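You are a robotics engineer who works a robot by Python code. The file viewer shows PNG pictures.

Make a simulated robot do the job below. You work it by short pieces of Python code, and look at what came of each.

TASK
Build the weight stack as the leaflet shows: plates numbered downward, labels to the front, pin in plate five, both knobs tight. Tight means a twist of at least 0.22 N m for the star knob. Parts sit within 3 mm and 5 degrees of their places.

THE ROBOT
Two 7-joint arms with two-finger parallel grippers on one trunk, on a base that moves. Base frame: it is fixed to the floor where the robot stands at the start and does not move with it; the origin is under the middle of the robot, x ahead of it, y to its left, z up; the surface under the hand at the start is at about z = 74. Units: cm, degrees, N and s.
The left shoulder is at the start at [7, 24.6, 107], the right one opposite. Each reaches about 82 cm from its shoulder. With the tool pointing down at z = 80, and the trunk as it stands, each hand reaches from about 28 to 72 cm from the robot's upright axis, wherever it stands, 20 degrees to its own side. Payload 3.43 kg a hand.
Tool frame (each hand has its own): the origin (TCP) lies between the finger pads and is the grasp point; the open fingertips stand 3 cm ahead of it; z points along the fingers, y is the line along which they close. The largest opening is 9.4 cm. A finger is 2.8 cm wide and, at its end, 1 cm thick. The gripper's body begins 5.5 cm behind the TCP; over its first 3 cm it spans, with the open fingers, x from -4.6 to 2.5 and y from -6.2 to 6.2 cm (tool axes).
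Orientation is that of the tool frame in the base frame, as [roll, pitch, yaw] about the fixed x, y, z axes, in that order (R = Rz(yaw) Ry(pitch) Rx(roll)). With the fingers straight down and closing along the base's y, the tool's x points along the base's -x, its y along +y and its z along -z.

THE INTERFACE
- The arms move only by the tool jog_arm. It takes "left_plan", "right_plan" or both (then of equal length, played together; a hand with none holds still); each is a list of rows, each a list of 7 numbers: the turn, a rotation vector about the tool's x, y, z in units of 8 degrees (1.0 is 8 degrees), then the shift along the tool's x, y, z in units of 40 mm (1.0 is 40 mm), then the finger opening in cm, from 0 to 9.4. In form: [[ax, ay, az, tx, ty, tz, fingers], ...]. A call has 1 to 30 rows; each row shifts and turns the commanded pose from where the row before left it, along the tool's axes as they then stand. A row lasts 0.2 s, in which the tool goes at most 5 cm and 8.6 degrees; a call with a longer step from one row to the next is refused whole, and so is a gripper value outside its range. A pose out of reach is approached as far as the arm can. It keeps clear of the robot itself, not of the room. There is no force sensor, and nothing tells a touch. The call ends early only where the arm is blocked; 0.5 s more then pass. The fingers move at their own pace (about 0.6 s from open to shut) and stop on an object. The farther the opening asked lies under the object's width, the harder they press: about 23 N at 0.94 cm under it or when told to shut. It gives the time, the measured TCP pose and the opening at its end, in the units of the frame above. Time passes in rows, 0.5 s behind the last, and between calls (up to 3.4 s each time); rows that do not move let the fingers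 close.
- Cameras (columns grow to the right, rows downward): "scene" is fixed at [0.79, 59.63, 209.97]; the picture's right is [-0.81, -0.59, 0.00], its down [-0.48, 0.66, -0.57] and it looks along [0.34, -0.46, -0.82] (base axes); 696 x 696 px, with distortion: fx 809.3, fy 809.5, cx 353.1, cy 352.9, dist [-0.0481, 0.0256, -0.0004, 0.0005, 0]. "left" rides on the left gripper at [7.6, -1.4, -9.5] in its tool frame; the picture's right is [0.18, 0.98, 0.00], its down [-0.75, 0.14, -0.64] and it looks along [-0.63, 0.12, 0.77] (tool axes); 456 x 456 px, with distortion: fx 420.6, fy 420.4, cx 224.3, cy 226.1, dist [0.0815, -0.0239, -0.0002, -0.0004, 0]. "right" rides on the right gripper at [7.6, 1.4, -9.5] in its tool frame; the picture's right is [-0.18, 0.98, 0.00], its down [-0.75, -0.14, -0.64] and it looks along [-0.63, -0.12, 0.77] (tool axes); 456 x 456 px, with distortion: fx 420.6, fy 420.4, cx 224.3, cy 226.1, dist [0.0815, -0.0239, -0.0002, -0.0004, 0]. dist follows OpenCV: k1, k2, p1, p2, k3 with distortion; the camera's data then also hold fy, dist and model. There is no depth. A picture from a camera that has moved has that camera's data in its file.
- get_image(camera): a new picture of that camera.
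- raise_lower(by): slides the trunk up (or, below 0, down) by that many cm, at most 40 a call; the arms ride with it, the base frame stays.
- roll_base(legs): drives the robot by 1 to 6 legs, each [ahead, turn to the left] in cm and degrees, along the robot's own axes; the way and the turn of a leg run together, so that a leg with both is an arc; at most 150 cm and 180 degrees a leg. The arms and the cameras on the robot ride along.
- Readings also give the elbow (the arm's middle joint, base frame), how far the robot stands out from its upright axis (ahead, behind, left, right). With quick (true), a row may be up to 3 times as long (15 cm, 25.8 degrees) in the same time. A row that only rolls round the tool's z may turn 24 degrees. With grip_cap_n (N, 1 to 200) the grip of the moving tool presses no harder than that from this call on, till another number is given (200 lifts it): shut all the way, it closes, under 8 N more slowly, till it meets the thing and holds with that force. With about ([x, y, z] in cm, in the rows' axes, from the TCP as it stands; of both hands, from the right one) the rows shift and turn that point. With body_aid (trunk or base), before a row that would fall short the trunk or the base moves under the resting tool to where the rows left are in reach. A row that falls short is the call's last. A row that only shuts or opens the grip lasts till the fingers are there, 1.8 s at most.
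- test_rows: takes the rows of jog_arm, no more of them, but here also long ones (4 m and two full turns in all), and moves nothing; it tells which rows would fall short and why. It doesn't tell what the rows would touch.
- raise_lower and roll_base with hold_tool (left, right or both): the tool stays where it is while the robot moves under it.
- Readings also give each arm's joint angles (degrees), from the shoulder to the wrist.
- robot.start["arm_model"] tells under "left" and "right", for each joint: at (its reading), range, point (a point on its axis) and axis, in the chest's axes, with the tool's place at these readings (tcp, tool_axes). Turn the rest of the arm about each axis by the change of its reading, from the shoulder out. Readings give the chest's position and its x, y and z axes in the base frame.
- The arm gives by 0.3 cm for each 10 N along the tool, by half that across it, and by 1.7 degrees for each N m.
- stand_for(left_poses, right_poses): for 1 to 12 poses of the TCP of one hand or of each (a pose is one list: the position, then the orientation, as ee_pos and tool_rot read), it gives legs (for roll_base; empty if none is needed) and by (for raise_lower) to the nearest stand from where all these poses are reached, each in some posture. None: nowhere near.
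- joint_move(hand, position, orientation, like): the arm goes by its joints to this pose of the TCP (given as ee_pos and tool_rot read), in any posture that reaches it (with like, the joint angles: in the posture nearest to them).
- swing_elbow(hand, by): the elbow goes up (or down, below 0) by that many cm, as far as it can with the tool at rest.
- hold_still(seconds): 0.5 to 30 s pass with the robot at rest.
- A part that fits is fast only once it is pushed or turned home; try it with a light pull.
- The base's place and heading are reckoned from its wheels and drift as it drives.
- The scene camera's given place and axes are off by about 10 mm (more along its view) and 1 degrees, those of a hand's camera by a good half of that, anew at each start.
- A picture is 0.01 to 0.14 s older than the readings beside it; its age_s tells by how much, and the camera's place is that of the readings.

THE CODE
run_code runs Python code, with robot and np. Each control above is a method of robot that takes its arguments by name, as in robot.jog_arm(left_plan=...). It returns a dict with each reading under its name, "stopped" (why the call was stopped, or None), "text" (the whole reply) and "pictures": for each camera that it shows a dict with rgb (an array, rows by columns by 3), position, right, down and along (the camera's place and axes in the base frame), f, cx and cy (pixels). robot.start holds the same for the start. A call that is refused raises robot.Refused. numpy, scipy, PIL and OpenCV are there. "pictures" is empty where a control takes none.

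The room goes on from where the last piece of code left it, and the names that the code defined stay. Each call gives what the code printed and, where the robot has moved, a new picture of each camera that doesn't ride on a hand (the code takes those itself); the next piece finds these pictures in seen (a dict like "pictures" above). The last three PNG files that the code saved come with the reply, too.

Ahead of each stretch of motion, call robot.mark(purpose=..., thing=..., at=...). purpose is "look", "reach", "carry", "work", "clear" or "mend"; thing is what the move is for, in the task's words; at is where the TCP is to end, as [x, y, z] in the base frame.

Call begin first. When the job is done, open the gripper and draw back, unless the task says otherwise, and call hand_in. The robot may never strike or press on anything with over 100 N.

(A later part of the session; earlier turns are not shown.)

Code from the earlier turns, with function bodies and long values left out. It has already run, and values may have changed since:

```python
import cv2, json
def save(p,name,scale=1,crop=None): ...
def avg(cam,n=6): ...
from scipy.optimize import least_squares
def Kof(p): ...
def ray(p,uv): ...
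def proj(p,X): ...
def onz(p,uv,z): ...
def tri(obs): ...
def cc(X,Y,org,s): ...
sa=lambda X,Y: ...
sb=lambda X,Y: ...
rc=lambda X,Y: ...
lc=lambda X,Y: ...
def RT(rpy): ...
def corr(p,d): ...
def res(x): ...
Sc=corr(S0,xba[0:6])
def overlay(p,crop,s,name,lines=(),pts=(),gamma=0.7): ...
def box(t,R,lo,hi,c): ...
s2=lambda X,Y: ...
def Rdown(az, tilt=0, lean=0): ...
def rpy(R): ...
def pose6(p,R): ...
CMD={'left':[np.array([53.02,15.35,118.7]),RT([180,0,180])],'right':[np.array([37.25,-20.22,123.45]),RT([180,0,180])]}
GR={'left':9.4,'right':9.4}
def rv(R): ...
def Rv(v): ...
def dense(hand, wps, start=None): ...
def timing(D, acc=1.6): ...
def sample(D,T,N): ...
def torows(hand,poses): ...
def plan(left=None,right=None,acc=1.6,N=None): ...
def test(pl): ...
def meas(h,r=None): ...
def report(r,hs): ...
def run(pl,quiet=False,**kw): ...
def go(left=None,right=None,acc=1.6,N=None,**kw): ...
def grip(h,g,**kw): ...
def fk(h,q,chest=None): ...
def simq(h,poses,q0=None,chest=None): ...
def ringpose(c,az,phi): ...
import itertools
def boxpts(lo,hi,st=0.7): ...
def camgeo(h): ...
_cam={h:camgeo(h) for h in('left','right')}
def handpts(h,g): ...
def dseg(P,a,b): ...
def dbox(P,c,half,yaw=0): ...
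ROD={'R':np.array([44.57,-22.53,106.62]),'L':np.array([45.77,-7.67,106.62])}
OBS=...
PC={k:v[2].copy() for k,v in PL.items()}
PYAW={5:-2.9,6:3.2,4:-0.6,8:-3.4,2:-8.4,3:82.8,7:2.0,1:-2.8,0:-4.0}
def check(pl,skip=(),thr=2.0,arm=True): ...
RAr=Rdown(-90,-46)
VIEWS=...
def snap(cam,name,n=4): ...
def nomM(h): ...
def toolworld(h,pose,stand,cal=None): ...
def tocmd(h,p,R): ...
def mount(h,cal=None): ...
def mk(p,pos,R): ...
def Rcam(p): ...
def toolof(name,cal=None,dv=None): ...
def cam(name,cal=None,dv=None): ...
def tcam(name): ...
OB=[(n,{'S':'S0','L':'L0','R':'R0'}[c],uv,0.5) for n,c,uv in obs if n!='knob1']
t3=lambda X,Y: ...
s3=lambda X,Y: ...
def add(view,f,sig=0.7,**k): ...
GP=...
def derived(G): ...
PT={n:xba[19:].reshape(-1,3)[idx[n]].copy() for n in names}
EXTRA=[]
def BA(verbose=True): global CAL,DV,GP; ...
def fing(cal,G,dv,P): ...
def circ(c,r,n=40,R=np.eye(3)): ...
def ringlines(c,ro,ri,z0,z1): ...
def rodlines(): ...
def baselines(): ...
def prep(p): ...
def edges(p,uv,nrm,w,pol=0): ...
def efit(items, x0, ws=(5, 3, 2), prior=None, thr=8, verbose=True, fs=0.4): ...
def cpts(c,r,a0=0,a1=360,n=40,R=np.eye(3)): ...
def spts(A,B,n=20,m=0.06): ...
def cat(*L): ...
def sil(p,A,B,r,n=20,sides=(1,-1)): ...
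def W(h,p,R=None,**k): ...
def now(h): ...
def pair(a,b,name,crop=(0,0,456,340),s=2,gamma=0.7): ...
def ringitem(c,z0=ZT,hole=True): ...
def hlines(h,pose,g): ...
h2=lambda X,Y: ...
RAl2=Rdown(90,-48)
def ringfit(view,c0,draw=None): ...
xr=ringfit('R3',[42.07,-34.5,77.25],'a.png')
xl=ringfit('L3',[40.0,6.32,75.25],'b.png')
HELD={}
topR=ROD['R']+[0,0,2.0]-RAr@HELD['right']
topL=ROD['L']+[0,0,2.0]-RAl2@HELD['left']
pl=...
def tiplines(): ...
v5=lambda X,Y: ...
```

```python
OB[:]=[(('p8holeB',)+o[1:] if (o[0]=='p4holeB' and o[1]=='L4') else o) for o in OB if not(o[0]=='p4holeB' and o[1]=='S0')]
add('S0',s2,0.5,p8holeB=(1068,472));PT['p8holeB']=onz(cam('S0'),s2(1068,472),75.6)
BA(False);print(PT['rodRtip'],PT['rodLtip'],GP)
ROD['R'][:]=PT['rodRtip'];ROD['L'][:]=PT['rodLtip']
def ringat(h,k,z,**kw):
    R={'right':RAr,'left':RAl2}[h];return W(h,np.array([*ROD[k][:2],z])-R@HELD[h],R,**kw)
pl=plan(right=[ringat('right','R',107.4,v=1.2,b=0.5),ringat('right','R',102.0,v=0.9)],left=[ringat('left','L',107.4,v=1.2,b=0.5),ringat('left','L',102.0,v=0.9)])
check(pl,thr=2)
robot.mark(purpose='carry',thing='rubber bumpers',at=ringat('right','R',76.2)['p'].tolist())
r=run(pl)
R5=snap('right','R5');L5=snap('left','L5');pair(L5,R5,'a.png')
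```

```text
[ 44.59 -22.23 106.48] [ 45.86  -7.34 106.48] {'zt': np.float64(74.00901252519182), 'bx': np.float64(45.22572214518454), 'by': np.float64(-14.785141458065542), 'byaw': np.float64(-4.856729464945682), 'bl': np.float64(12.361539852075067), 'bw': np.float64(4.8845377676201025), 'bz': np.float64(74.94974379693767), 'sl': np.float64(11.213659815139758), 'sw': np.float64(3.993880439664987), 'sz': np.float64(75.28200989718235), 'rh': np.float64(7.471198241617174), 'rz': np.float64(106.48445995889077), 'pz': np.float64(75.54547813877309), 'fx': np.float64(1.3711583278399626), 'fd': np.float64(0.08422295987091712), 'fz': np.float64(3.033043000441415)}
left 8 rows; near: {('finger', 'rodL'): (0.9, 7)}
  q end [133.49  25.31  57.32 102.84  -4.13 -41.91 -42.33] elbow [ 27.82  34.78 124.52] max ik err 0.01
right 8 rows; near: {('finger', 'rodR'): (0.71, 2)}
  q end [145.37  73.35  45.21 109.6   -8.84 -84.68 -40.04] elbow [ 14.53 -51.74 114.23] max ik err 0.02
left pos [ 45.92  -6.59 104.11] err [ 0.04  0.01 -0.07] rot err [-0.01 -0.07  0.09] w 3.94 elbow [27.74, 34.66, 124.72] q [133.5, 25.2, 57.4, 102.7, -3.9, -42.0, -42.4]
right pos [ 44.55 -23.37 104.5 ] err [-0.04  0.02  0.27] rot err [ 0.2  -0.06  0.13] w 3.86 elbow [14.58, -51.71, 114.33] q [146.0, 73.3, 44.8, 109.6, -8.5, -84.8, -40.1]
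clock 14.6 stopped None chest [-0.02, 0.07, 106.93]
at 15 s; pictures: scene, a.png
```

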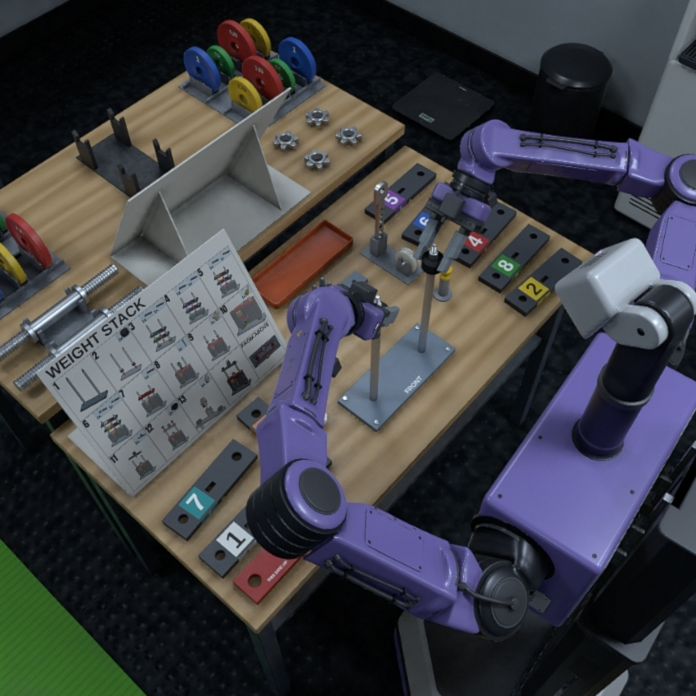

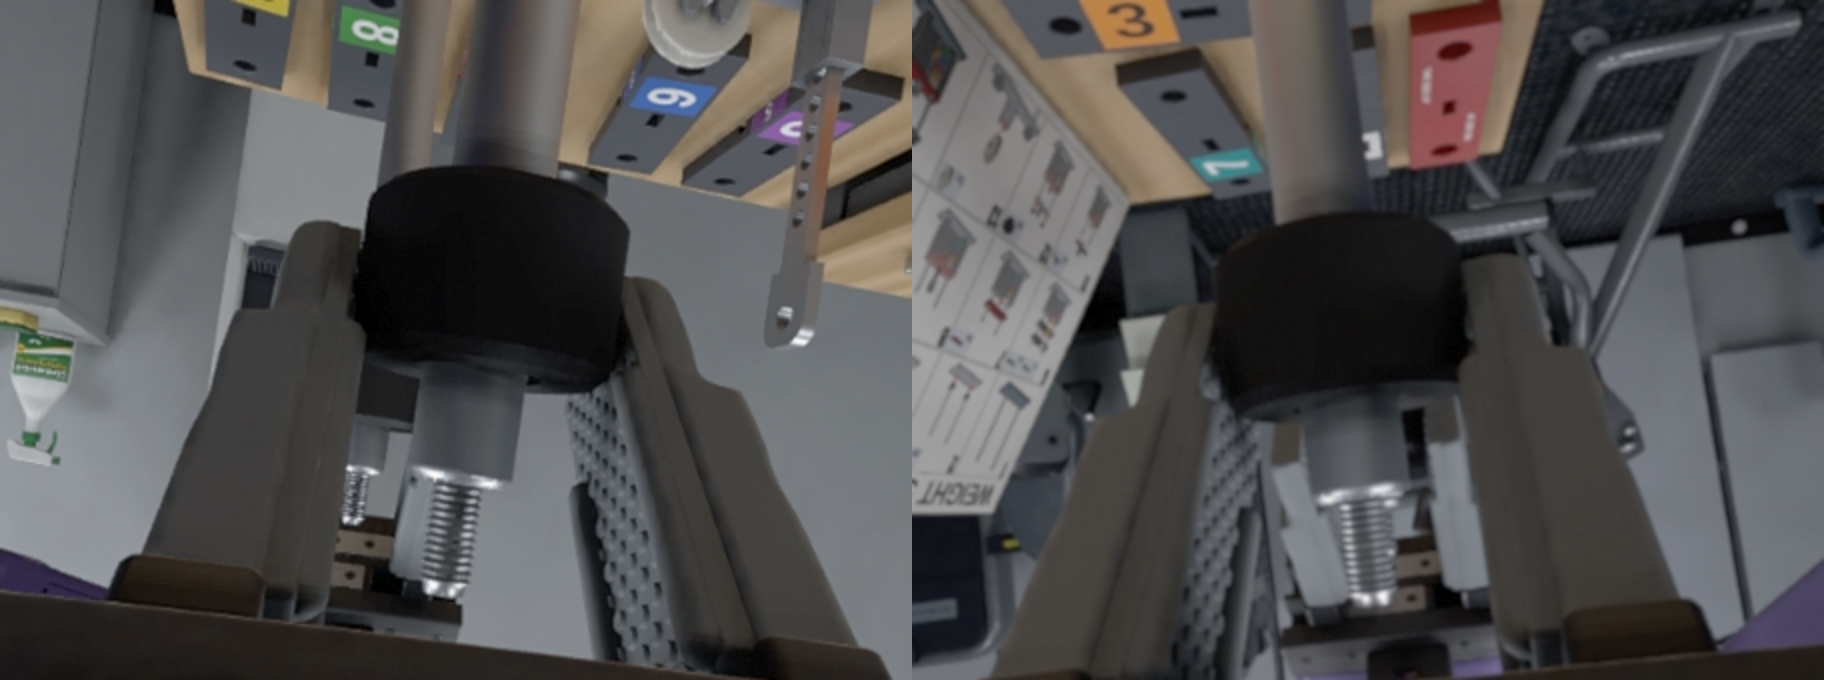

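```python
ZT=74.02;ZB=74.98
pl=plan(right=[ringat('right','R',78,v=3.2,b=0.5),ringat('right','R',ZB+1.25,v=1.0)],left=[ringat('left','L',78,v=3.2,b=0.5),ringat('left','L',ZB+1.25,v=1.0)])
check(pl,thr=2)
for h in pl: pl[h]+=[pl[h][-1],(*pl[h][-1][:2],5.4)]
r=run(pl)
R6=snap('right','R6');L6=snap('left','L6');pair(L6,R6,'a.png')
# size of the hand camera's housing, from the start picture
c=cam('S0');t,R=toolof('R0');c0,M=nomM('right');z7=lambda X,Y:cc(X,Y,(430,50),7)
def cor(x): 
    a,b,d0,d1=x[:4];L=np.array([[a,b,-d1],[-a,b,-d1],[-a,-b,-d1],[a,-b,-d1],[a,b,-d0],[a,-b,-d0]]);return (L@M.T+c0+[0,x[4],0])@R.T+t
uv=np.array([z7(722,800),z7(808,765),z7(850,880),z7(765,912),z7(655,825),z7(695,945)])
s=least_squares(lambda x:np.r_[(proj(c,cor(x))-uv).ravel(),x[4]/0.1],[1.1,1.1,0,2.2,0]);print(s.x,s.fun)
X=cor(s.x);overlay(c,(500,125,560,195),14,'b.png',[([X[0],X[1],X[2],X[3],X[0],X[4],X[5],X[3]],'red')],[(P,'yellow') for P in (_cam['right'][-96:]@R.T+t)],gamma=0.45)
```

```text
left 11 rows; near: {('finger', 'rodL'): (0.9, 1), ('body', 'rodL'): (0.99, 2), ('finger', 'table'): (1.34, 10)}
  q end [100.71  20.61  51.38  98.4  -19.65 -17.6  -66.32] elbow [ 34.74  32.73 110.31] max ik err 0.02
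right 11 rows; near: {('finger', 'rodR'): (0.71, 0), ('body', 'rodR'): (1.16, 2), ('finger', 'table'): (1.34, 10)}
  q end [111.4   67.97  38.93 105.94 -19.17 -51.79 -80.17] elbow [ 19.52 -50.7  109.39] max ik err 0.02
left pos [45.95 -6.84 78.25] err [ 0.07 -0.24 -0.16] rot err [-0.01 -0.07 -0.01] w 5.43 elbow [34.83, 32.72, 110.17] q [100.5, 20.7, 51.5, 98.5, -19.8, -17.6, -66.4]
right pos [ 44.74 -23.36  78.6 ] err [0.15 0.03 0.14] rot err [0.1  0.08 0.17] w 5.39 elbow [19.83, -50.61, 109.77] q [112.1, 67.2, 38.0, 105.7, -18.0, -51.7, -80.9]
clock 17.6 stopped None chest [-0.06, 0.03, 106.92]
[ 0.98  1.17  0.23  2.5  -0.39] [ 1.01  3.42 -1.84  1.41  0.48  0.25  3.3   2.77 -0.18  4.03  2.42  1.94 -3.95]
at 18 s; pictures: scene, a.png, b.png
```

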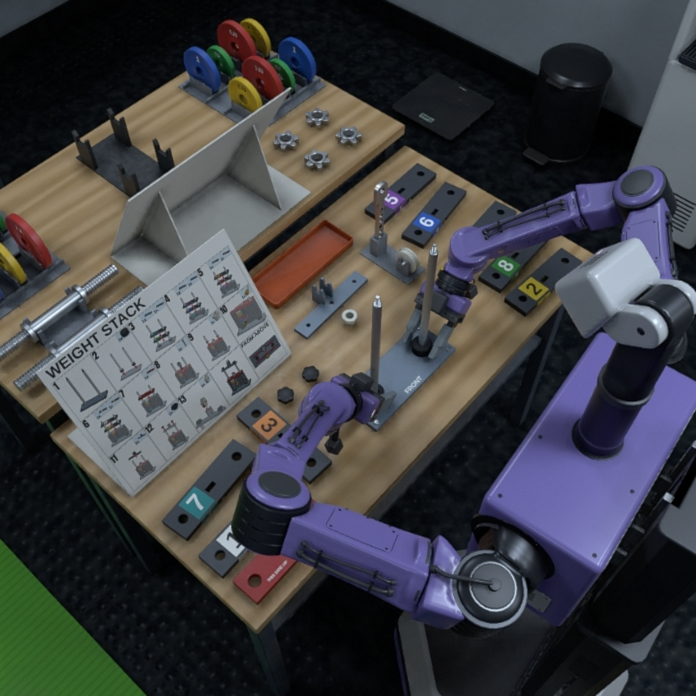

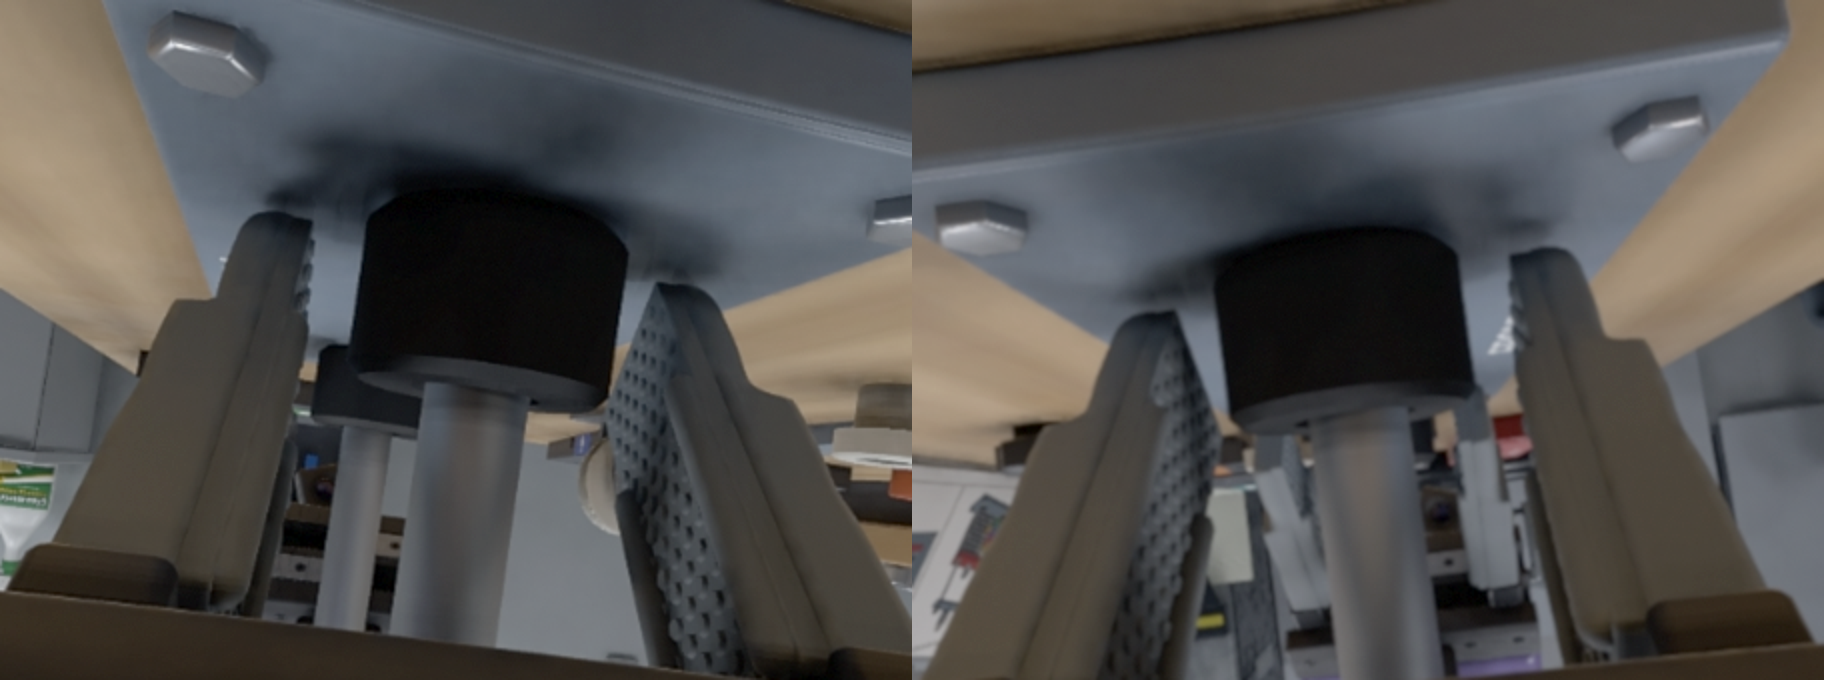

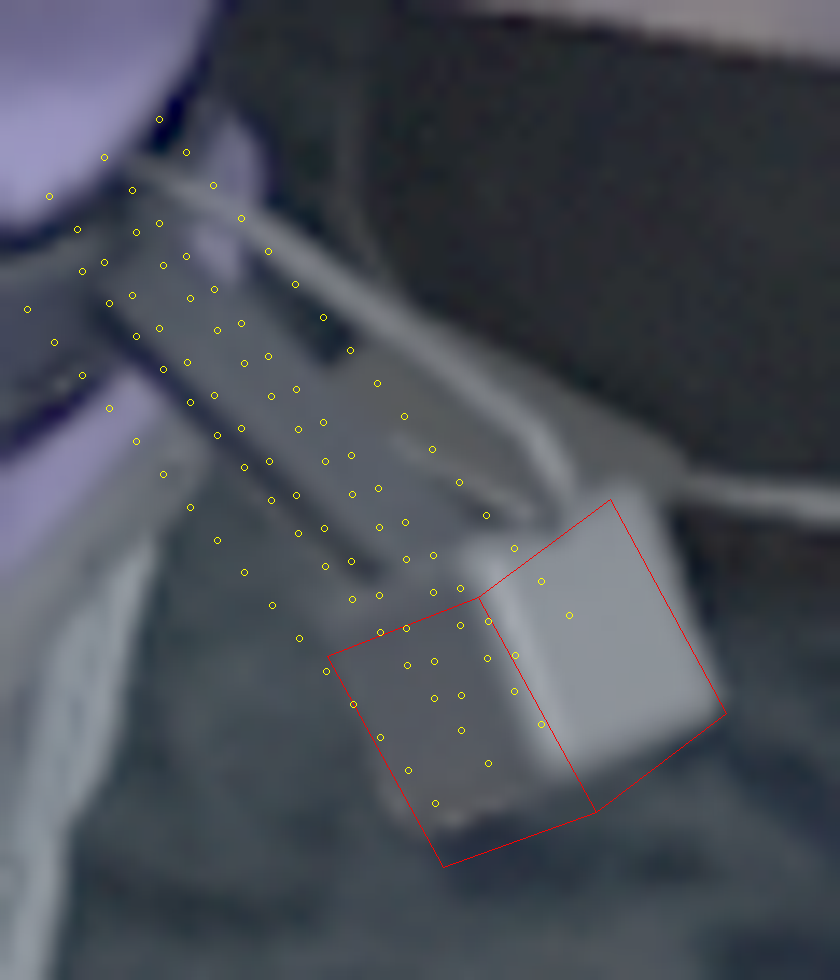

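```python
def camlines(h,pose,col='red'):
    t,R=pose;c0,M=nomM(h);return box(t+R@c0,R@M,(-1.2,-1.2,-2.5),(1.2,1.2,0),col)
for v,o,h,n in (('R1','L1','left','a.png'),('L1','R1','right','b.png')):
    c=cam(v);t,R=toolof(o);u=proj(c,t+R@[4,0,-7]).astype(int)
    overlay(c,(u[0]-42,u[1]-42,u[0]+42,u[1]+42),11,n,camlines(h,(t,R))+hlines(h,(t,R),6.0)[:24],[(cam(o)['position'],'lime')],gamma=0.45)
S6=snap('scene','S6');c=cam('S6');t,R=toolof('L6');u=proj(c,t+R@[6,0,-10]).astype(int)
overlay(c,(u[0]-30,u[1]-30,u[0]+30,u[1]+30),15,'c.png',camlines('left',(t,R)),gamma=0.5)
```

```text
at 18 s; pictures: a.png, b.png, c.png
```

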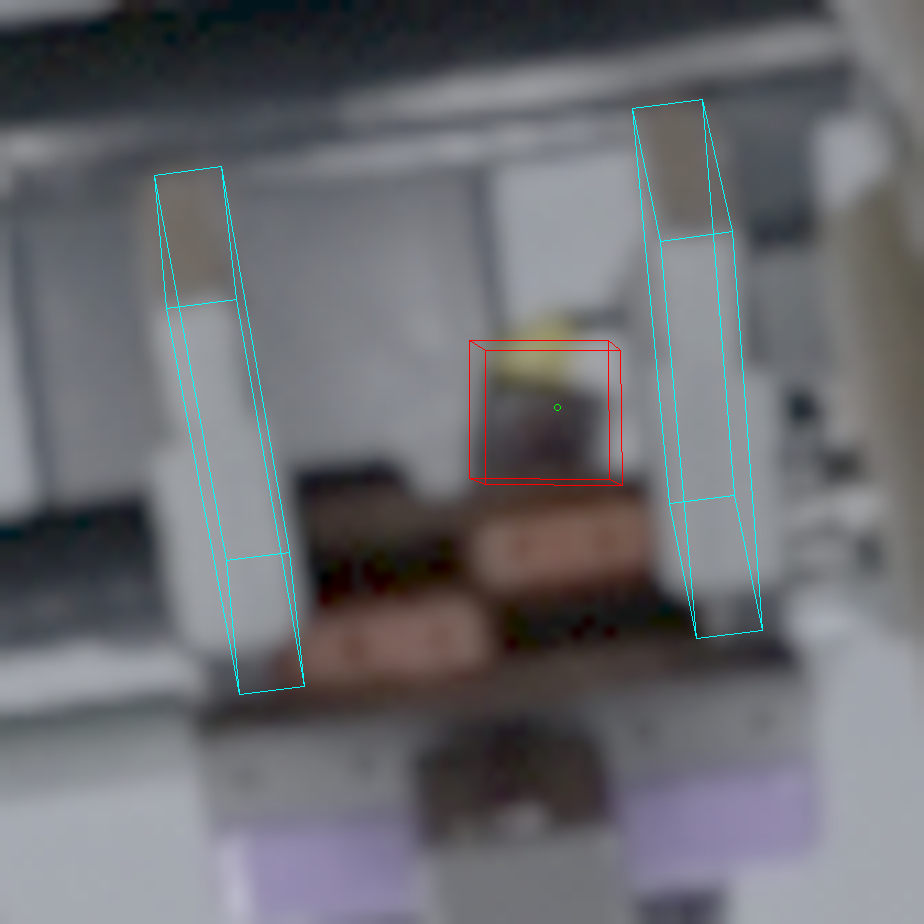

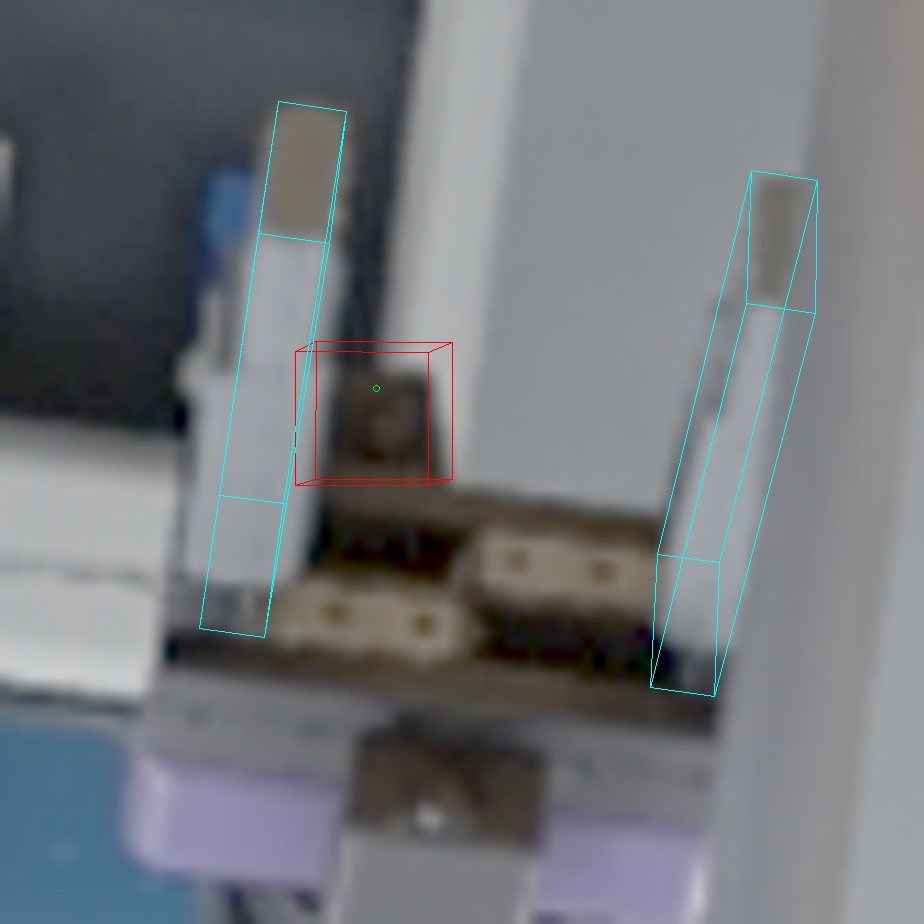

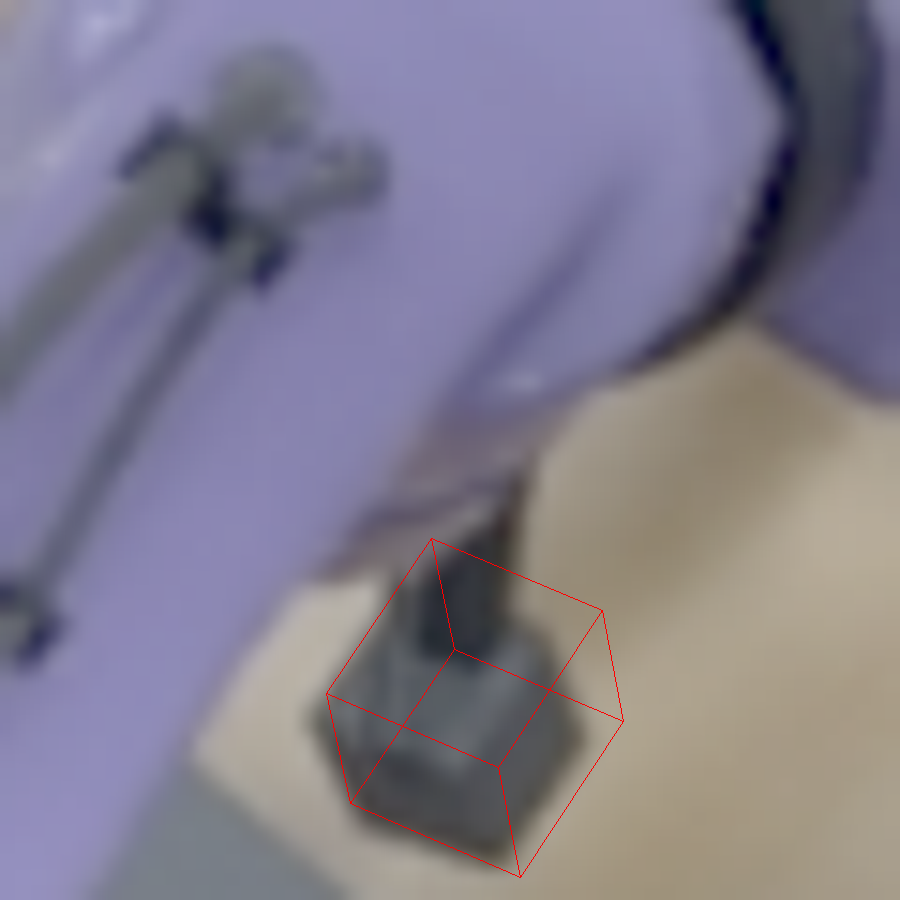

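```python
PD=dict(l=10.0,w=2.8,t=1.55)
def platepts(C,Q,c=None,l=None,w=None,holes=True,n=24,hr=0.92,sides=True):
    l=l or PD['l'];w=w or PD['w'];K=[C+Q@np.array([a*w,b*l,0]) for a,b in((1,-1),(1,1),(-1,1),(-1,-1))];o=[];N=[(1,0),(0,1),(-1,0),(0,-1)]
    for i in range(4):
        A,B=K[i],K[(i+1)%4];nn=Q@np.array([*N[i],0]);k=n if i%2==0 else n//3
        if c is not None and nn@(c['position']-A)>0: o.append(spts(A-PD['t']*Q[:,2],B-PD['t']*Q[:,2],k) if sides else spts(A,B,k))
        else: o.append(spts(A,B,k))
    if holes: o+=[cpts(C+Q@[0,s*7.5,0],hr,n=20,R=Q) for s in(1,-1)]
    return cat(*o)
Rz=lambda d:Rv([0,0,np.radians(d)])
ZP=75.58
c1=cam('S1');c0_=cam('S0');c6=cam('S6');cL0=cam('L0')
x=efit([(c,(lambda c:lambda x:platepts(np.array([x[0],x[1],ZP]),Rz(x[2]),c,x[3],x[4],sides=False))(c)) for c in(c1,cL0)],[58.5,25.65,2,10,2.8],ws=(3,2))
for k in PC:
    c=c0_ if k in(4,8,3,1,0) else c1
    C=onz(c,proj(Sc,PC[k]),ZP)
    print(k,end=' ');x=efit([(c,lambda x:platepts(np.array([x[0],x[1],ZP]),Rz(x[2]),c,hr=1.25 if k==0 else 0.9,sides=False))],[C[0],C[1],PYAW[k]],ws=(2,1.5))
    PC[k]=np.array([x[0],x[1],ZP]);PYAW[k]=x[2]
def Rplate(h,yaw,lean=0): return Rdown((-90 if h=='right' else 90)+yaw,0,lean if h=='right' else -lean)
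def pgrasp(h,k,lean=1.5,gap=0.2,off=0):
    R=Rplate(h,PYAW[k],lean);tip=np.array([*PC[k][:2],ZT+gap+2.8*np.sin(np.radians(abs(lean)))])+Rz(PYAW[k])@[0,off,0]
    return tip-3*R[:,2],R
pR,RR=pgrasp('right',8);pL,RL=pgrasp('left',7)
pl=plan(right=[W('right',now('right')[0]+[-0.3,-4,4],RAr,b=2,v=3),W('right',[42.5,-37,89],Rdown(-91,-25),b=6),W('right',pR+[0,0,7],RR,g=7.6)],
        left=[W('left',now('left')[0]+[0,4,4],RAl2,b=2,v=3),W('left',[51,9,88],Rdown(91,-25),b=6),W('left',pL+[0,0,7],RL,g=7.6)])
check(pl,thr=2);test(pl);
```

```text
efit [58.541, 25.575, 1.684, 9.969, 2.916] n [103, 94] med 0.22
5 efit [72.969, -56.514, -4.237] n [93] med 0.31
6 efit [62.974, -55.508, 3.153] n [103] med 0.23
4 efit [50.993, -57.018, -0.96] n [98] med 0.23
8 efit [41.705, -54.962, -3.433] n [103] med 0.28
2 efit [33.325, -52.857, -8.617] n [90] med 0.29
3 efit [54.25, 9.993, 82.558] n [92] med 0.16
7 efit [58.493, 25.613, 1.654] n [101] med 0.32
1 efit [48.23, 26.727, -3.05] n [94] med 0.22
0 efit [40.38, 26.642, -4.079] n [104] med 0.44
left 12 rows; near: {('finger', 'table'): (1.86, 0), ('finger', 'rodL'): (1.9, 1), ('body', 'rodL'): (1.5, 0)}
  q end [126.23  21.2   21.76  81.71 -21.79 -61.96 -50.3 ] elbow [ 30.65  34.11 120.9 ] max ik err 0.01
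right 12 rows; near: {('finger', 'table'): (1.81, 0), ('finger', 'rodR'): (1.78, 1), ('body', 'rodR'): (1.62, 0)}
  q end [ 146.12   98.27   33.63   97.16  -62.55 -107.87  -49.55] elbow [  7.56 -53.48 103.44] max ik err 0.01
12 rows: every row is in reach
at 18 s; pictures: scene
```

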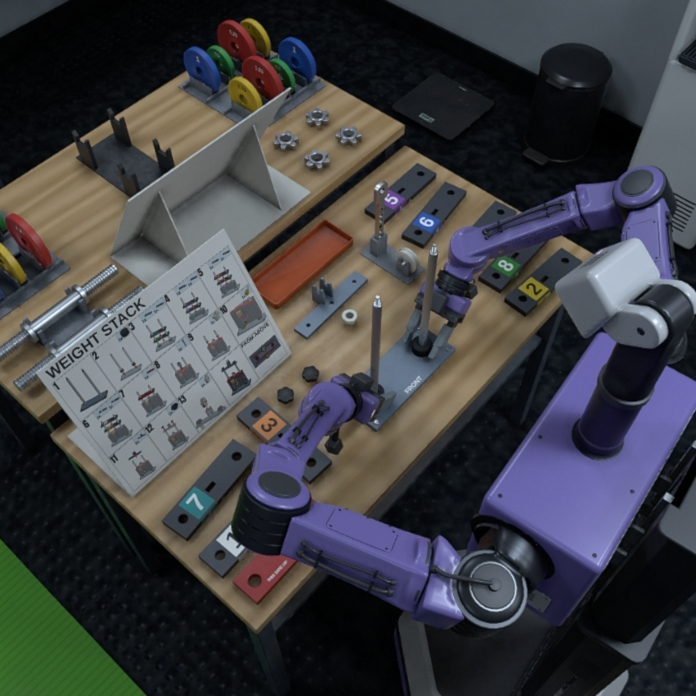

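```python
robot.mark(purpose='reach',thing='plate 8 and plate 7',at=pR.tolist())
r=run(pl)
R7=snap('right','R7');L7=snap('left','L7');S7=snap('scene','S7')
def pshow(v,C,Q,name,crop=(0,0,456,340),s=3,**k):
    c=cam(v);overlay(c,crop,s,name,pts=[(X,'red') for X in platepts(C,Q,c,**k)[0] if (X-c['position'])@c['along']>2 and abs(proj(c,X)).max()<2000],gamma=0.6)
pshow('R7',PC[8],Rz(PYAW[8]),'a.png');pshow('L7',PC[7],Rz(PYAW[7]),'b.png')
```

```text
left pos [58.44 25.67 84.27] err [-0.    0.03 -0.02] rot err [-0.22  0.29 -0.14] w 7.62 elbow [31.14, 34.22, 120.65] q [125.9, 21.2, 21.7, 81.5, -21.5, -62.0, -50.8]
right pos [ 41.76 -54.95  84.44] err [0.14 0.02 0.14] rot err [ 0.09 -0.3   0.03] w 7.59 elbow [7.68, -53.68, 104.19] q [142.6, 97.5, 36.5, 97.1, -62.2, -106.5, -50.2]
clock 20.7 stopped None chest [-0.0, 0.03, 107.03]
at 21 s; pictures: scene, a.png, b.png
```

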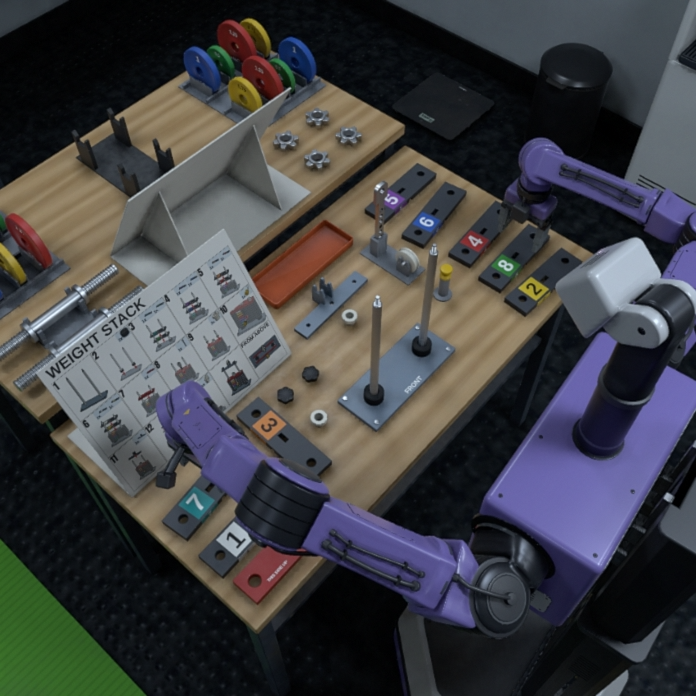

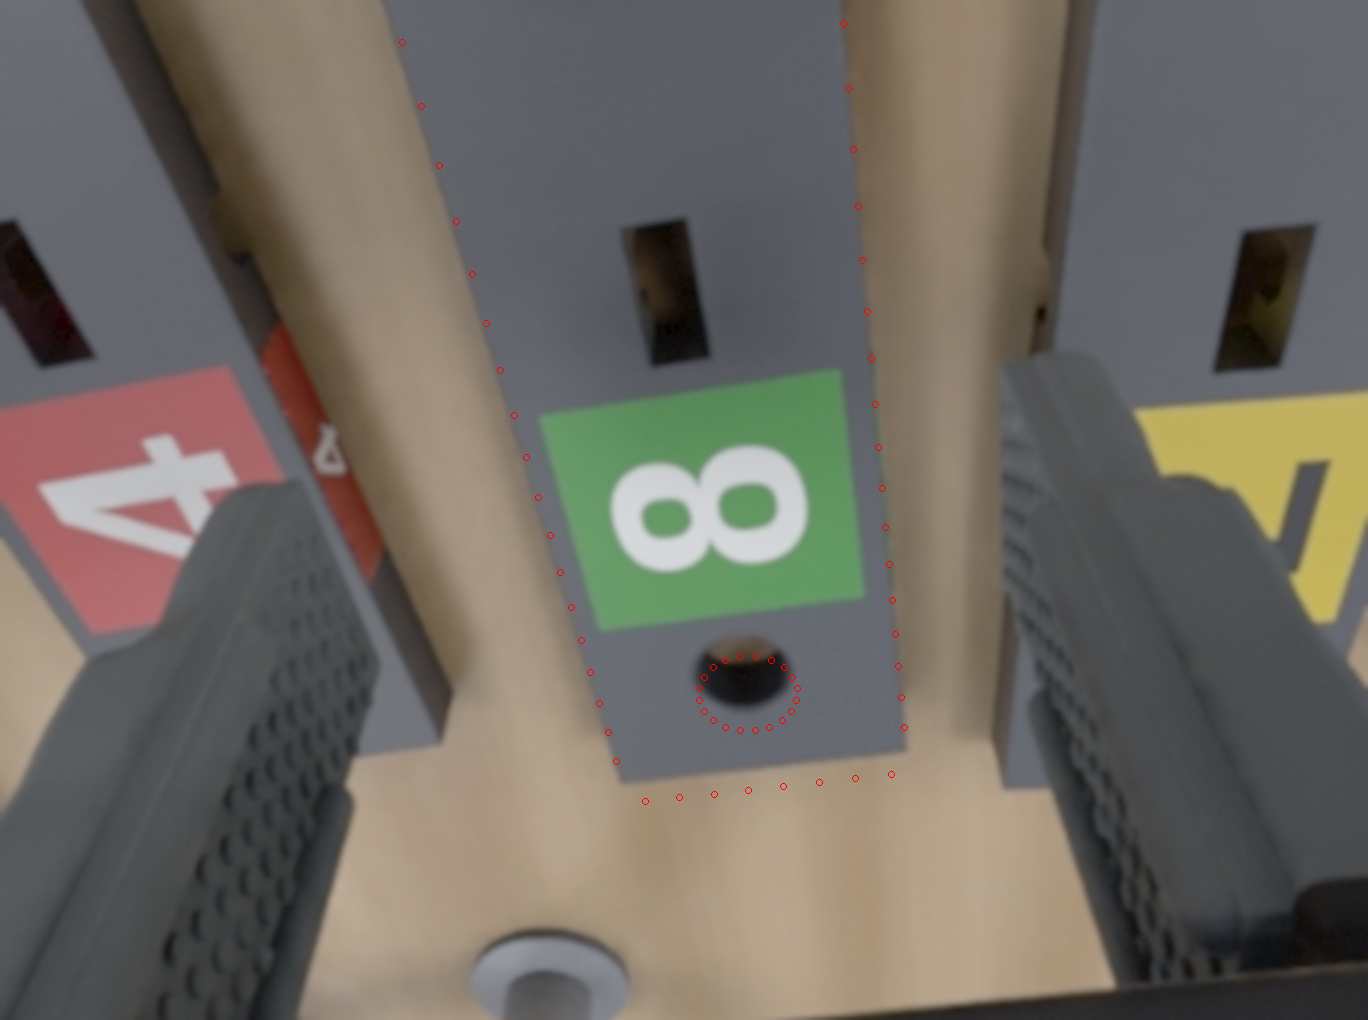

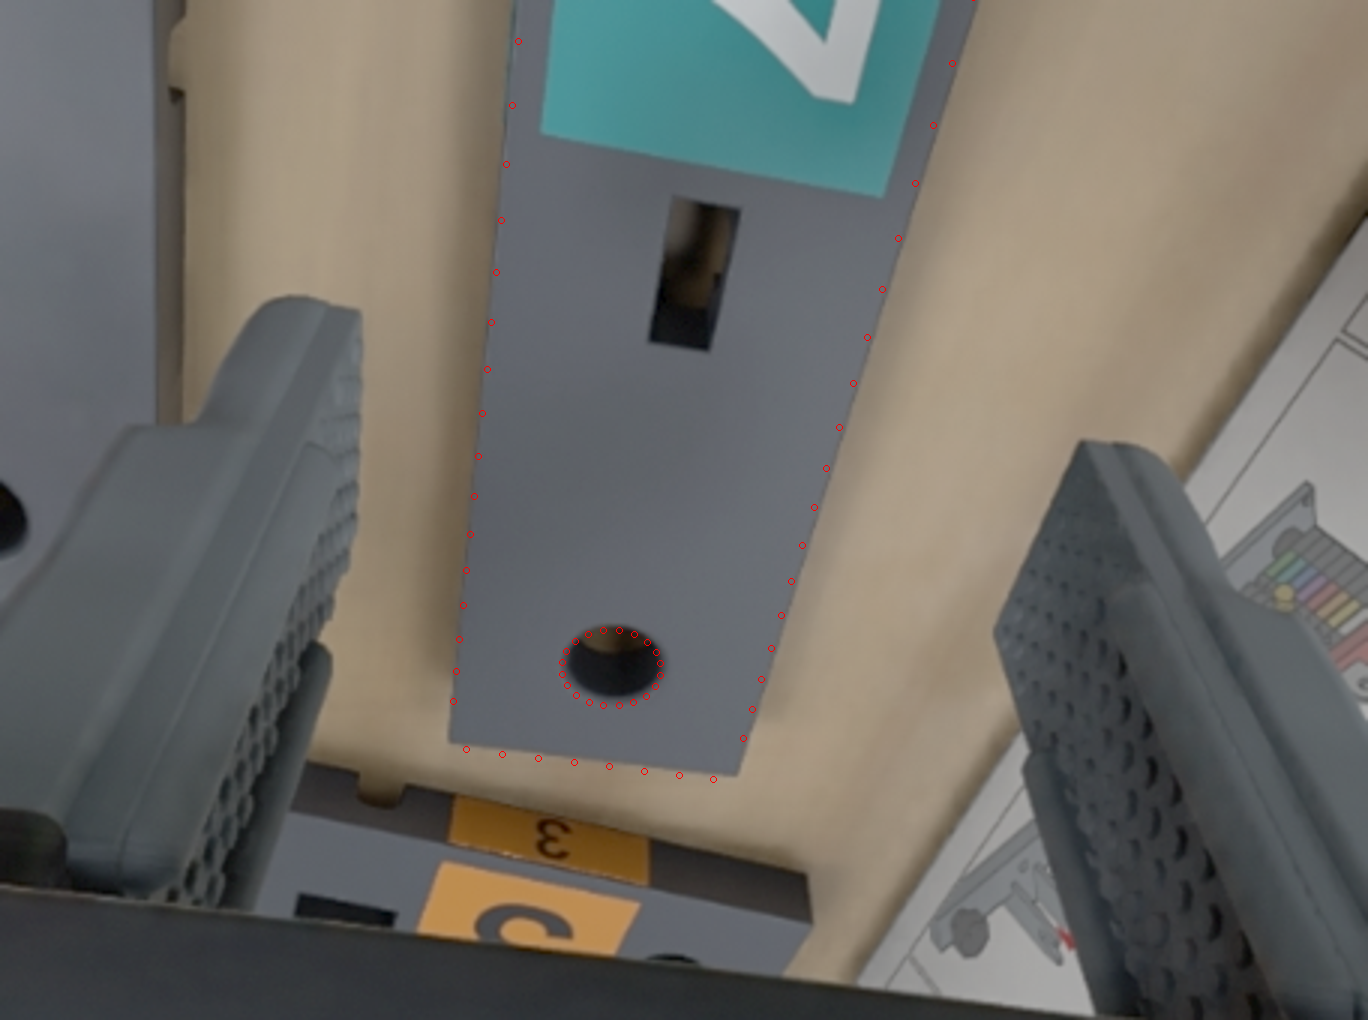

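```python
def diag(a,b,c,d):
    a,b,c,d=[np.array([*v,1.]) for v in(a,b,c,d)];x=np.cross(np.cross(a,c),np.cross(b,d));return tuple(x[:2]/x[2])
add('R7',t3,0.7,p8hole=(745,671),p8c=diag((621,228),(687,218),(710,357),(651,367)),p8BL=(622,783),p8FL=(906,750),p8lab=diag((540,416),(839,369),(864,595),(600,631)),p2c=diag((1243,231),(1318,223),(1279,366),(1214,372)),p4FL=(440,742),p2BL=(1005,788))
add('L7',t3,0.7,p7a=(615,662),p7c=diag((671,195),(741,208),(710,352),(648,341)),p7c1=(738,776),p7FR=(448,742),p3c2=(812,922))
add('S0',sa,0.4,p8c=(1351,632),p8BL=(1130,766),p4FL=(1078,684),p2BL=(1286,893));add('S1',s3,0.4,p2c=(1244,388))
add('R0',rc,0.6,p8BL=(192,268),p8FL=(122,80),p4FL=(188,374))
def labpts(C,Q,a=1.5,b=6.0,w=2.4,n=10):
    K=[C+Q@np.array(v) for v in((w,a,0),(w,b,0),(-w,b,0),(-w,a,0))];return cat(*[spts(K[i],K[(i+1)%4],n,0.15) for i in range(4)])
c=cam('R7')
for u in((540,416),(839,369),(864,595),(600,631),(621,228),(687,218),(710,357),(651,367),(745,671),(622,783),(906,750)): print(Rz(-PYAW[8])@(onz(c,t3(*u),ZP)-PC[8]),end='')
print()
c=cam('S0');x=efit([(c,lambda x:labpts(np.array([x[0],x[1],ZP]),Rz(PYAW[8]),1.5,5.9,2.35))],PC[8][:2],ws=(2,1.5))
OB.append(('p8lab','S0',tuple(proj(c,np.array([x[0],x[1],ZP])+Rz(PYAW[8])@[0,3.7,0])),0.3))
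BA();print(PT['p8c'],PT['p8hole'],PT['p8holeB'],PT['p7c'],PT['rodRtip'],PT['rodLtip'])
```

```text
[2.4  1.23 0.  ][-2.31  1.23  0.  ][-2.32  5.55  0.  ][2.41 5.58 0.  ][ 0.52 -1.44  0.  ][-0.42 -1.41  0.  ][-0.4   0.69  0.  ][0.51 0.7  0.  ][-0.03  6.92  0.  ][2.82 9.41 0.  ][-2.8   9.38  0.  ]
efit [41.626, -54.952] n [36] med 0.23
cost 60.9 n 171
scene [-0.9   0.82 -0.25 -0.49  0.02 -0.15] +- [0.26 0.33 0.2  0.11 0.09 0.08]
left [-0.36  0.01  0.18 -0.2   0.04 -0.47] +- [0.04 0.1  0.07 0.1  0.09 0.11]
right [ 0.13 -0.34 -0.17  0.01 -0.02 -0.02] +- [0.04 0.09 0.07 0.08 0.09 0.08]
wleft [-0.01 -0.03 -0.01 -0.03  0.    0.  ] +- [0.05 0.05 0.05 0.06 0.06 0.06]
wright [ 0.    0.01  0.01 -0.02  0.02  0.  ] +- [0.04 0.04 0.04 0.04 0.04 0.05]
st1 [-0. -0.  0.] +- [1.5 1.5 1.5]
st2 [-0. -0. -0.] +- [1.5 1.5 1.5]
{'zt': (74.03, 0.09), 'bx': (45.24, 0.04), 'by': (-14.8, 0.05), 'byaw': (-4.83, 0.11), 'bl': (12.42, 0.05), 'bw': (4.9, 0.02), 'bz': (74.98, 0.09), 'sl': (11.27, 0.05), 'sw': (4.01, 0.02), 'sz': (75.32, 0.09), 'rh': (7.51, 0.03), 'rz': (106.51, 0.1), 'pz': (75.48, 0.09), 'fx': (1.38, 0.09), 'fd': (0.11, 0.03), 'fz': (2.98, 0.09)}
dv {'L0': array([-0.  ,  0.  ,  0.01,  0.01,  0.01,  0.02]), 'L1': array([ 0.01, -0.02,  0.05, -0.05, -0.05, -0.03]), 'L2': array([-0.03,  0.01, -0.07,  0.03,  0.04,  0.02]), 'L4': array([ 0.01, -0.  ,  0.02, -0.01, -0.01,  0.01]), 'L7': array([ 0.01, -0.  , -0.01,  0.02,  0.  , -0.02]), 'R0': array([-0.02, -0.01, -0.03, -0.04,  0.06, -0.02]), 'R1': array([ 0.01, -0.02, -0.04, -0.05,  0.01,  0.04]), 'R4': array([ 0.03,  0.01,  0.02,  0.04, -0.01, -0.01]), 'R7': array([-0.01,  0.03,  0.05,  0.06,  0.01,  0.01])}
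big [('S0', 'p8BL', array([ 0.34, -1.32])), ('R1', 'baseBR', array([ 0.09, -0.92])), ('L1', 'baseBLb', array([0.93, 1.03])), ('L1', 'pintop', array([-1.06, -0.25])), ('S1', 'baseFL', array([0.29, 1.17])), ('L2', 'p3holeB', array([ 0.23, -1.06]))]
[ 41.76 -55.21  75.48] [ 42.14 -47.75  75.48] [ 41.26 -62.83  75.48] [58.55 25.62 75.48] [ 44.61 -22.28 106.51] [ 45.88  -7.31 106.51]
at 21 s; pictures: none, as the robot has not moved
```

```python
def handmask(v,grow=4):
    V=VIEWS[v];h=V['cam'];c=tcam(v);g=V['g'];m=np.ones((456,456),np.uint8)
    for s in(1,-1):
        for lo,hi in(((-1.45,g/2-0.05,0),(1.45,g/2+1.15,3.05)),((-1.75,g/2-0.05,-5.5),(1.75,g/2+1.9,1.0))):
            P=np.array(list(itertools.product(*zip(lo,hi))))*[1,s,1];Xc=(P-c['position'])@c['R'];uv=np.c_[c['f']*Xc[:,0]/Xc[:,2]+c['cx'],c['f']*Xc[:,1]/Xc[:,2]+c['cy']]
            r2=((uv-[c['cx'],c['cy']])**2).sum(1)/c['f']**2;uv=(uv-[c['cx'],c['cy']])*(1+0.07*np.minimum(r2,0.5))[:,None]+[c['cx'],c['cy']]
            cv2.fillConvexPoly(m,cv2.convexHull(uv.astype(np.int32)),0)
    y=(358,318) if h=='right' else (293,339)
    cv2.fillConvexPoly(m,np.array([[0,y[0]],[455,y[1]],[455,455],[0,455]],np.int32),0)
    return cv2.erode(m,np.ones((2*grow+1,2*grow+1),np.uint8)).astype(bool)
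PD.update(l=10.0,w=2.83,t=1.5,sl=1.07,sw=0.47,la=1.6,lb=6.0,lw=2.39,hr=0.9)
def rectpts(C,Q,x0,x1,y0,y1,nx,ny,m=0.15):
    K=[C+Q@np.array(v) for v in((x1,y0,0),(x1,y1,0),(x0,y1,0),(x0,y0,0))];return cat(*[spts(K[i],K[(i+1)%4],(ny,nx)[i%2],m) for i in range(4)])
def pmodel(C,Q,D=PD,label=True,hole=True):
    o=[rectpts(C,Q,-D['w'],D['w'],-D['l'],D['l'],10,40,0.03),rectpts(C,Q,-D['sw'],D['sw'],-D['sl'],D['sl'],6,10)]
    if label: o.append(rectpts(C,Q,-D['lw'],D['lw'],D['la'],D['lb'],12,12))
    if hole: o+=[cpts(C+Q@[0,s*7.5,0],D['hr'],n=16,R=Q) for s in(1,-1)]
    return cat(*o)
def mcam(v,tool=False):
    c=tcam(v) if tool else cam(v);c['mask']=handmask(v);return c
def dots(c,X,name,crop=(0,0,456,340),s=3,gamma=0.6):
    overlay(c,crop,s,name,pts=[(x,'red') for x in X if (x-c['position'])@c['along']>2 and abs(proj(c,x)).max()<2000],gamma=gamma)
ZP=75.5
cr,cl=mcam('R7'),mcam('L7');keys=['l','w','sl','sw','la','lb','lw','hr']
def DD(x): return dict(zip(keys,x[8:]))
x=efit([(cr,lambda x:pmodel(x[0:3],Rz(x[3]),DD(x))),(cl,lambda x:pmodel(x[4:7],Rz(x[7]),DD(x)))],[*PT['p8c'],PYAW[8],*PT['p7c'],PYAW[7]]+[PD[k] for k in keys],ws=(5,3,2,2))
print(DD(x));dots(cr,pmodel(x[0:3],Rz(x[3]),DD(x))[0],'a.png')
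```

```text
efit [41.767, -55.178, 75.419, -3.278, 58.554, 25.588, 75.398, 1.849, 10.064, 2.927, 1.104, 0.493, 1.611, 6.086, 2.434, 0.896] n [162, 135] med 0.12
{'l': np.float64(10.064069090116579), 'w': np.float64(2.9274112360756415), 'sl': np.float64(1.1036415610908041), 'sw': np.float64(0.493337645160149), 'la': np.float64(1.6105385679290096), 'lb': np.float64(6.085779421930005), 'lw': np.float64(2.4343970757573614), 'hr': np.float64(0.8959191394742335)}
at 21 s; pictures: a.png
```

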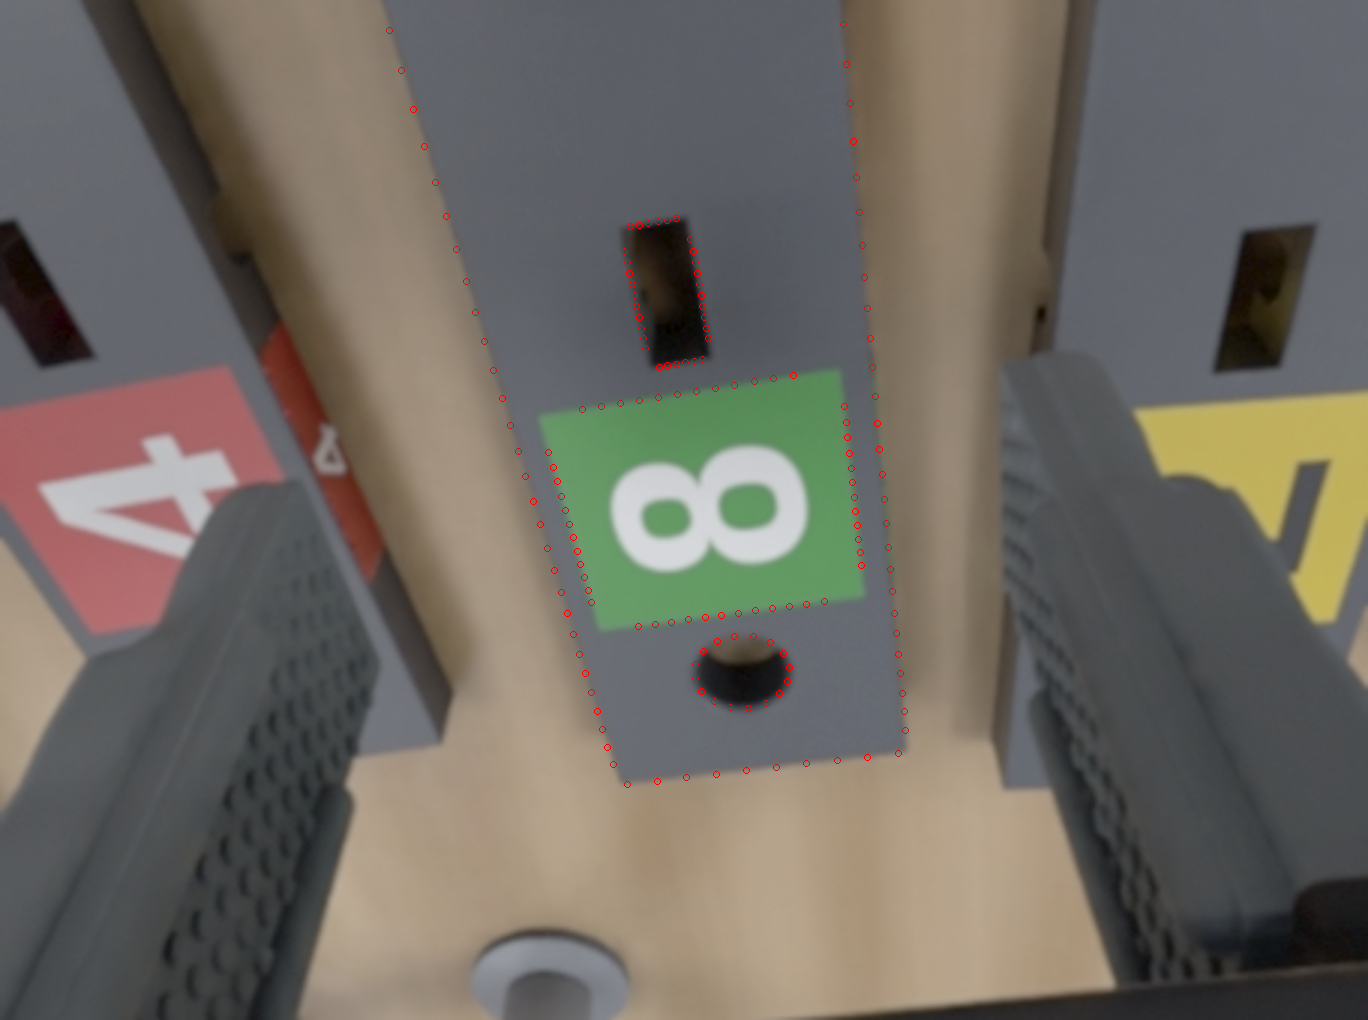

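```python
PD.update({k:float(v)*0.996 for k,v in DD(x).items()})
PC[8]=np.array([41.765,-55.22,75.5]);PYAW[8]=-3.28;PC[7]=np.array([58.55,25.63,75.5]);PYAW[7]=1.85
ROD['R'][:]=PT['rodRtip'];ROD['L'][:]=PT['rodLtip'];ZT=74.02
def hold(pl,h,gs):
    for g in gs:
        for k in pl: pl[k].append((*pl[k][-1][:2],g if k==h else pl[k][-1][2]))
    return pl
def extend(pl,h,wps,acc=1.6):
    # go on from the end of plan pl with more waypoints of hand h
    g0=GR[h];GR[h]=pl[h][-1][2];D=dense(h,wps,start=pl[h][-1][:2]);GR[h]=g0;T=timing(D,acc);ps=sample(D,T,max(1,int(np.ceil(T[-1]))))
    for k in pl: pl[k]=pl[k]+(ps if k==h else [pl[k][-1]]*len(ps))
    return pl
pR,RR=pgrasp('right',8)
pl=plan(right=[W('right',pR+[0,0,2.2],RR,g=7.3,b=1,v=3),W('right',pR,RR,v=1.2)])
check(pl,thr=1.0)
hold(pl,'right',(6.6,6.1,5.6,4.6,4.4,4.4))
extend(pl,'right',[W('right',pR+[0,0,3],RR,v=1.2)])
robot.mark(purpose='reach',thing='plate 8',at=pR.tolist())
r=run(pl)
R8=snap('right','R8')
def fitheld(v,h,C0,Q0,draw=None,label=True,ws=(8,4,2,2),D=None):
    # pose of a held plate in the tool frame
    c=mcam(v,True);f=lambda x:pmodel(x[:3],Q0@Rv(np.radians(x[3:6])),D or PD,label=label)
    x=efit([(c,f)],[*C0,0,0,0],ws=ws)
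    if draw: dots(c,f(x)[0],draw,s=2)
    return x[:3],Q0@Rv(np.radians(x[3:6]))
C,Q=fitheld('R8','right',RR.T@(PC[8]-pR),RR.T@Rz(PYAW[8]),'a.png');print(RR.T@(PC[8]-pR),C,fk('right',r['right_joint angles'])[0]-CMD['right'][0],R8['position']-CMD['right'][0]-CMD['right'][1]@[7.63,1.38,-9.48])
```

```text
right 5 rows; near: {('finger', 'table'): (0.13, 4), ('finger', 'plate8'): (0.77, 4)}
  q end [139.3   93.24  25.65  93.68 -68.07 -87.55 -58.72] elbow [  8.78 -53.57 105.03] max ik err 0.02
right pos [ 41.72 -55.23  80.32] err [ 0.04 -0.01  0.05] rot err [ 0.08 -0.09  0.08] w 5.8 elbow [7.77, -53.57, 104.07] q [140.2, 96.3, 31.8, 95.8, -66.3, -96.9, -54.8]
clock 26.0 stopped None chest [0.12, -0.16, 106.99]
efit [0.056, -0.019, 1.762, 0.045, -1.095, -0.076] n [119] med 0.25
[-0.   -0.03  1.79] [ 0.06 -0.02  1.76] [ 0.08 -0.02  0.16] [ 0.05 -0.08 -0.09]
at 26 s; pictures: scene, a.png
```

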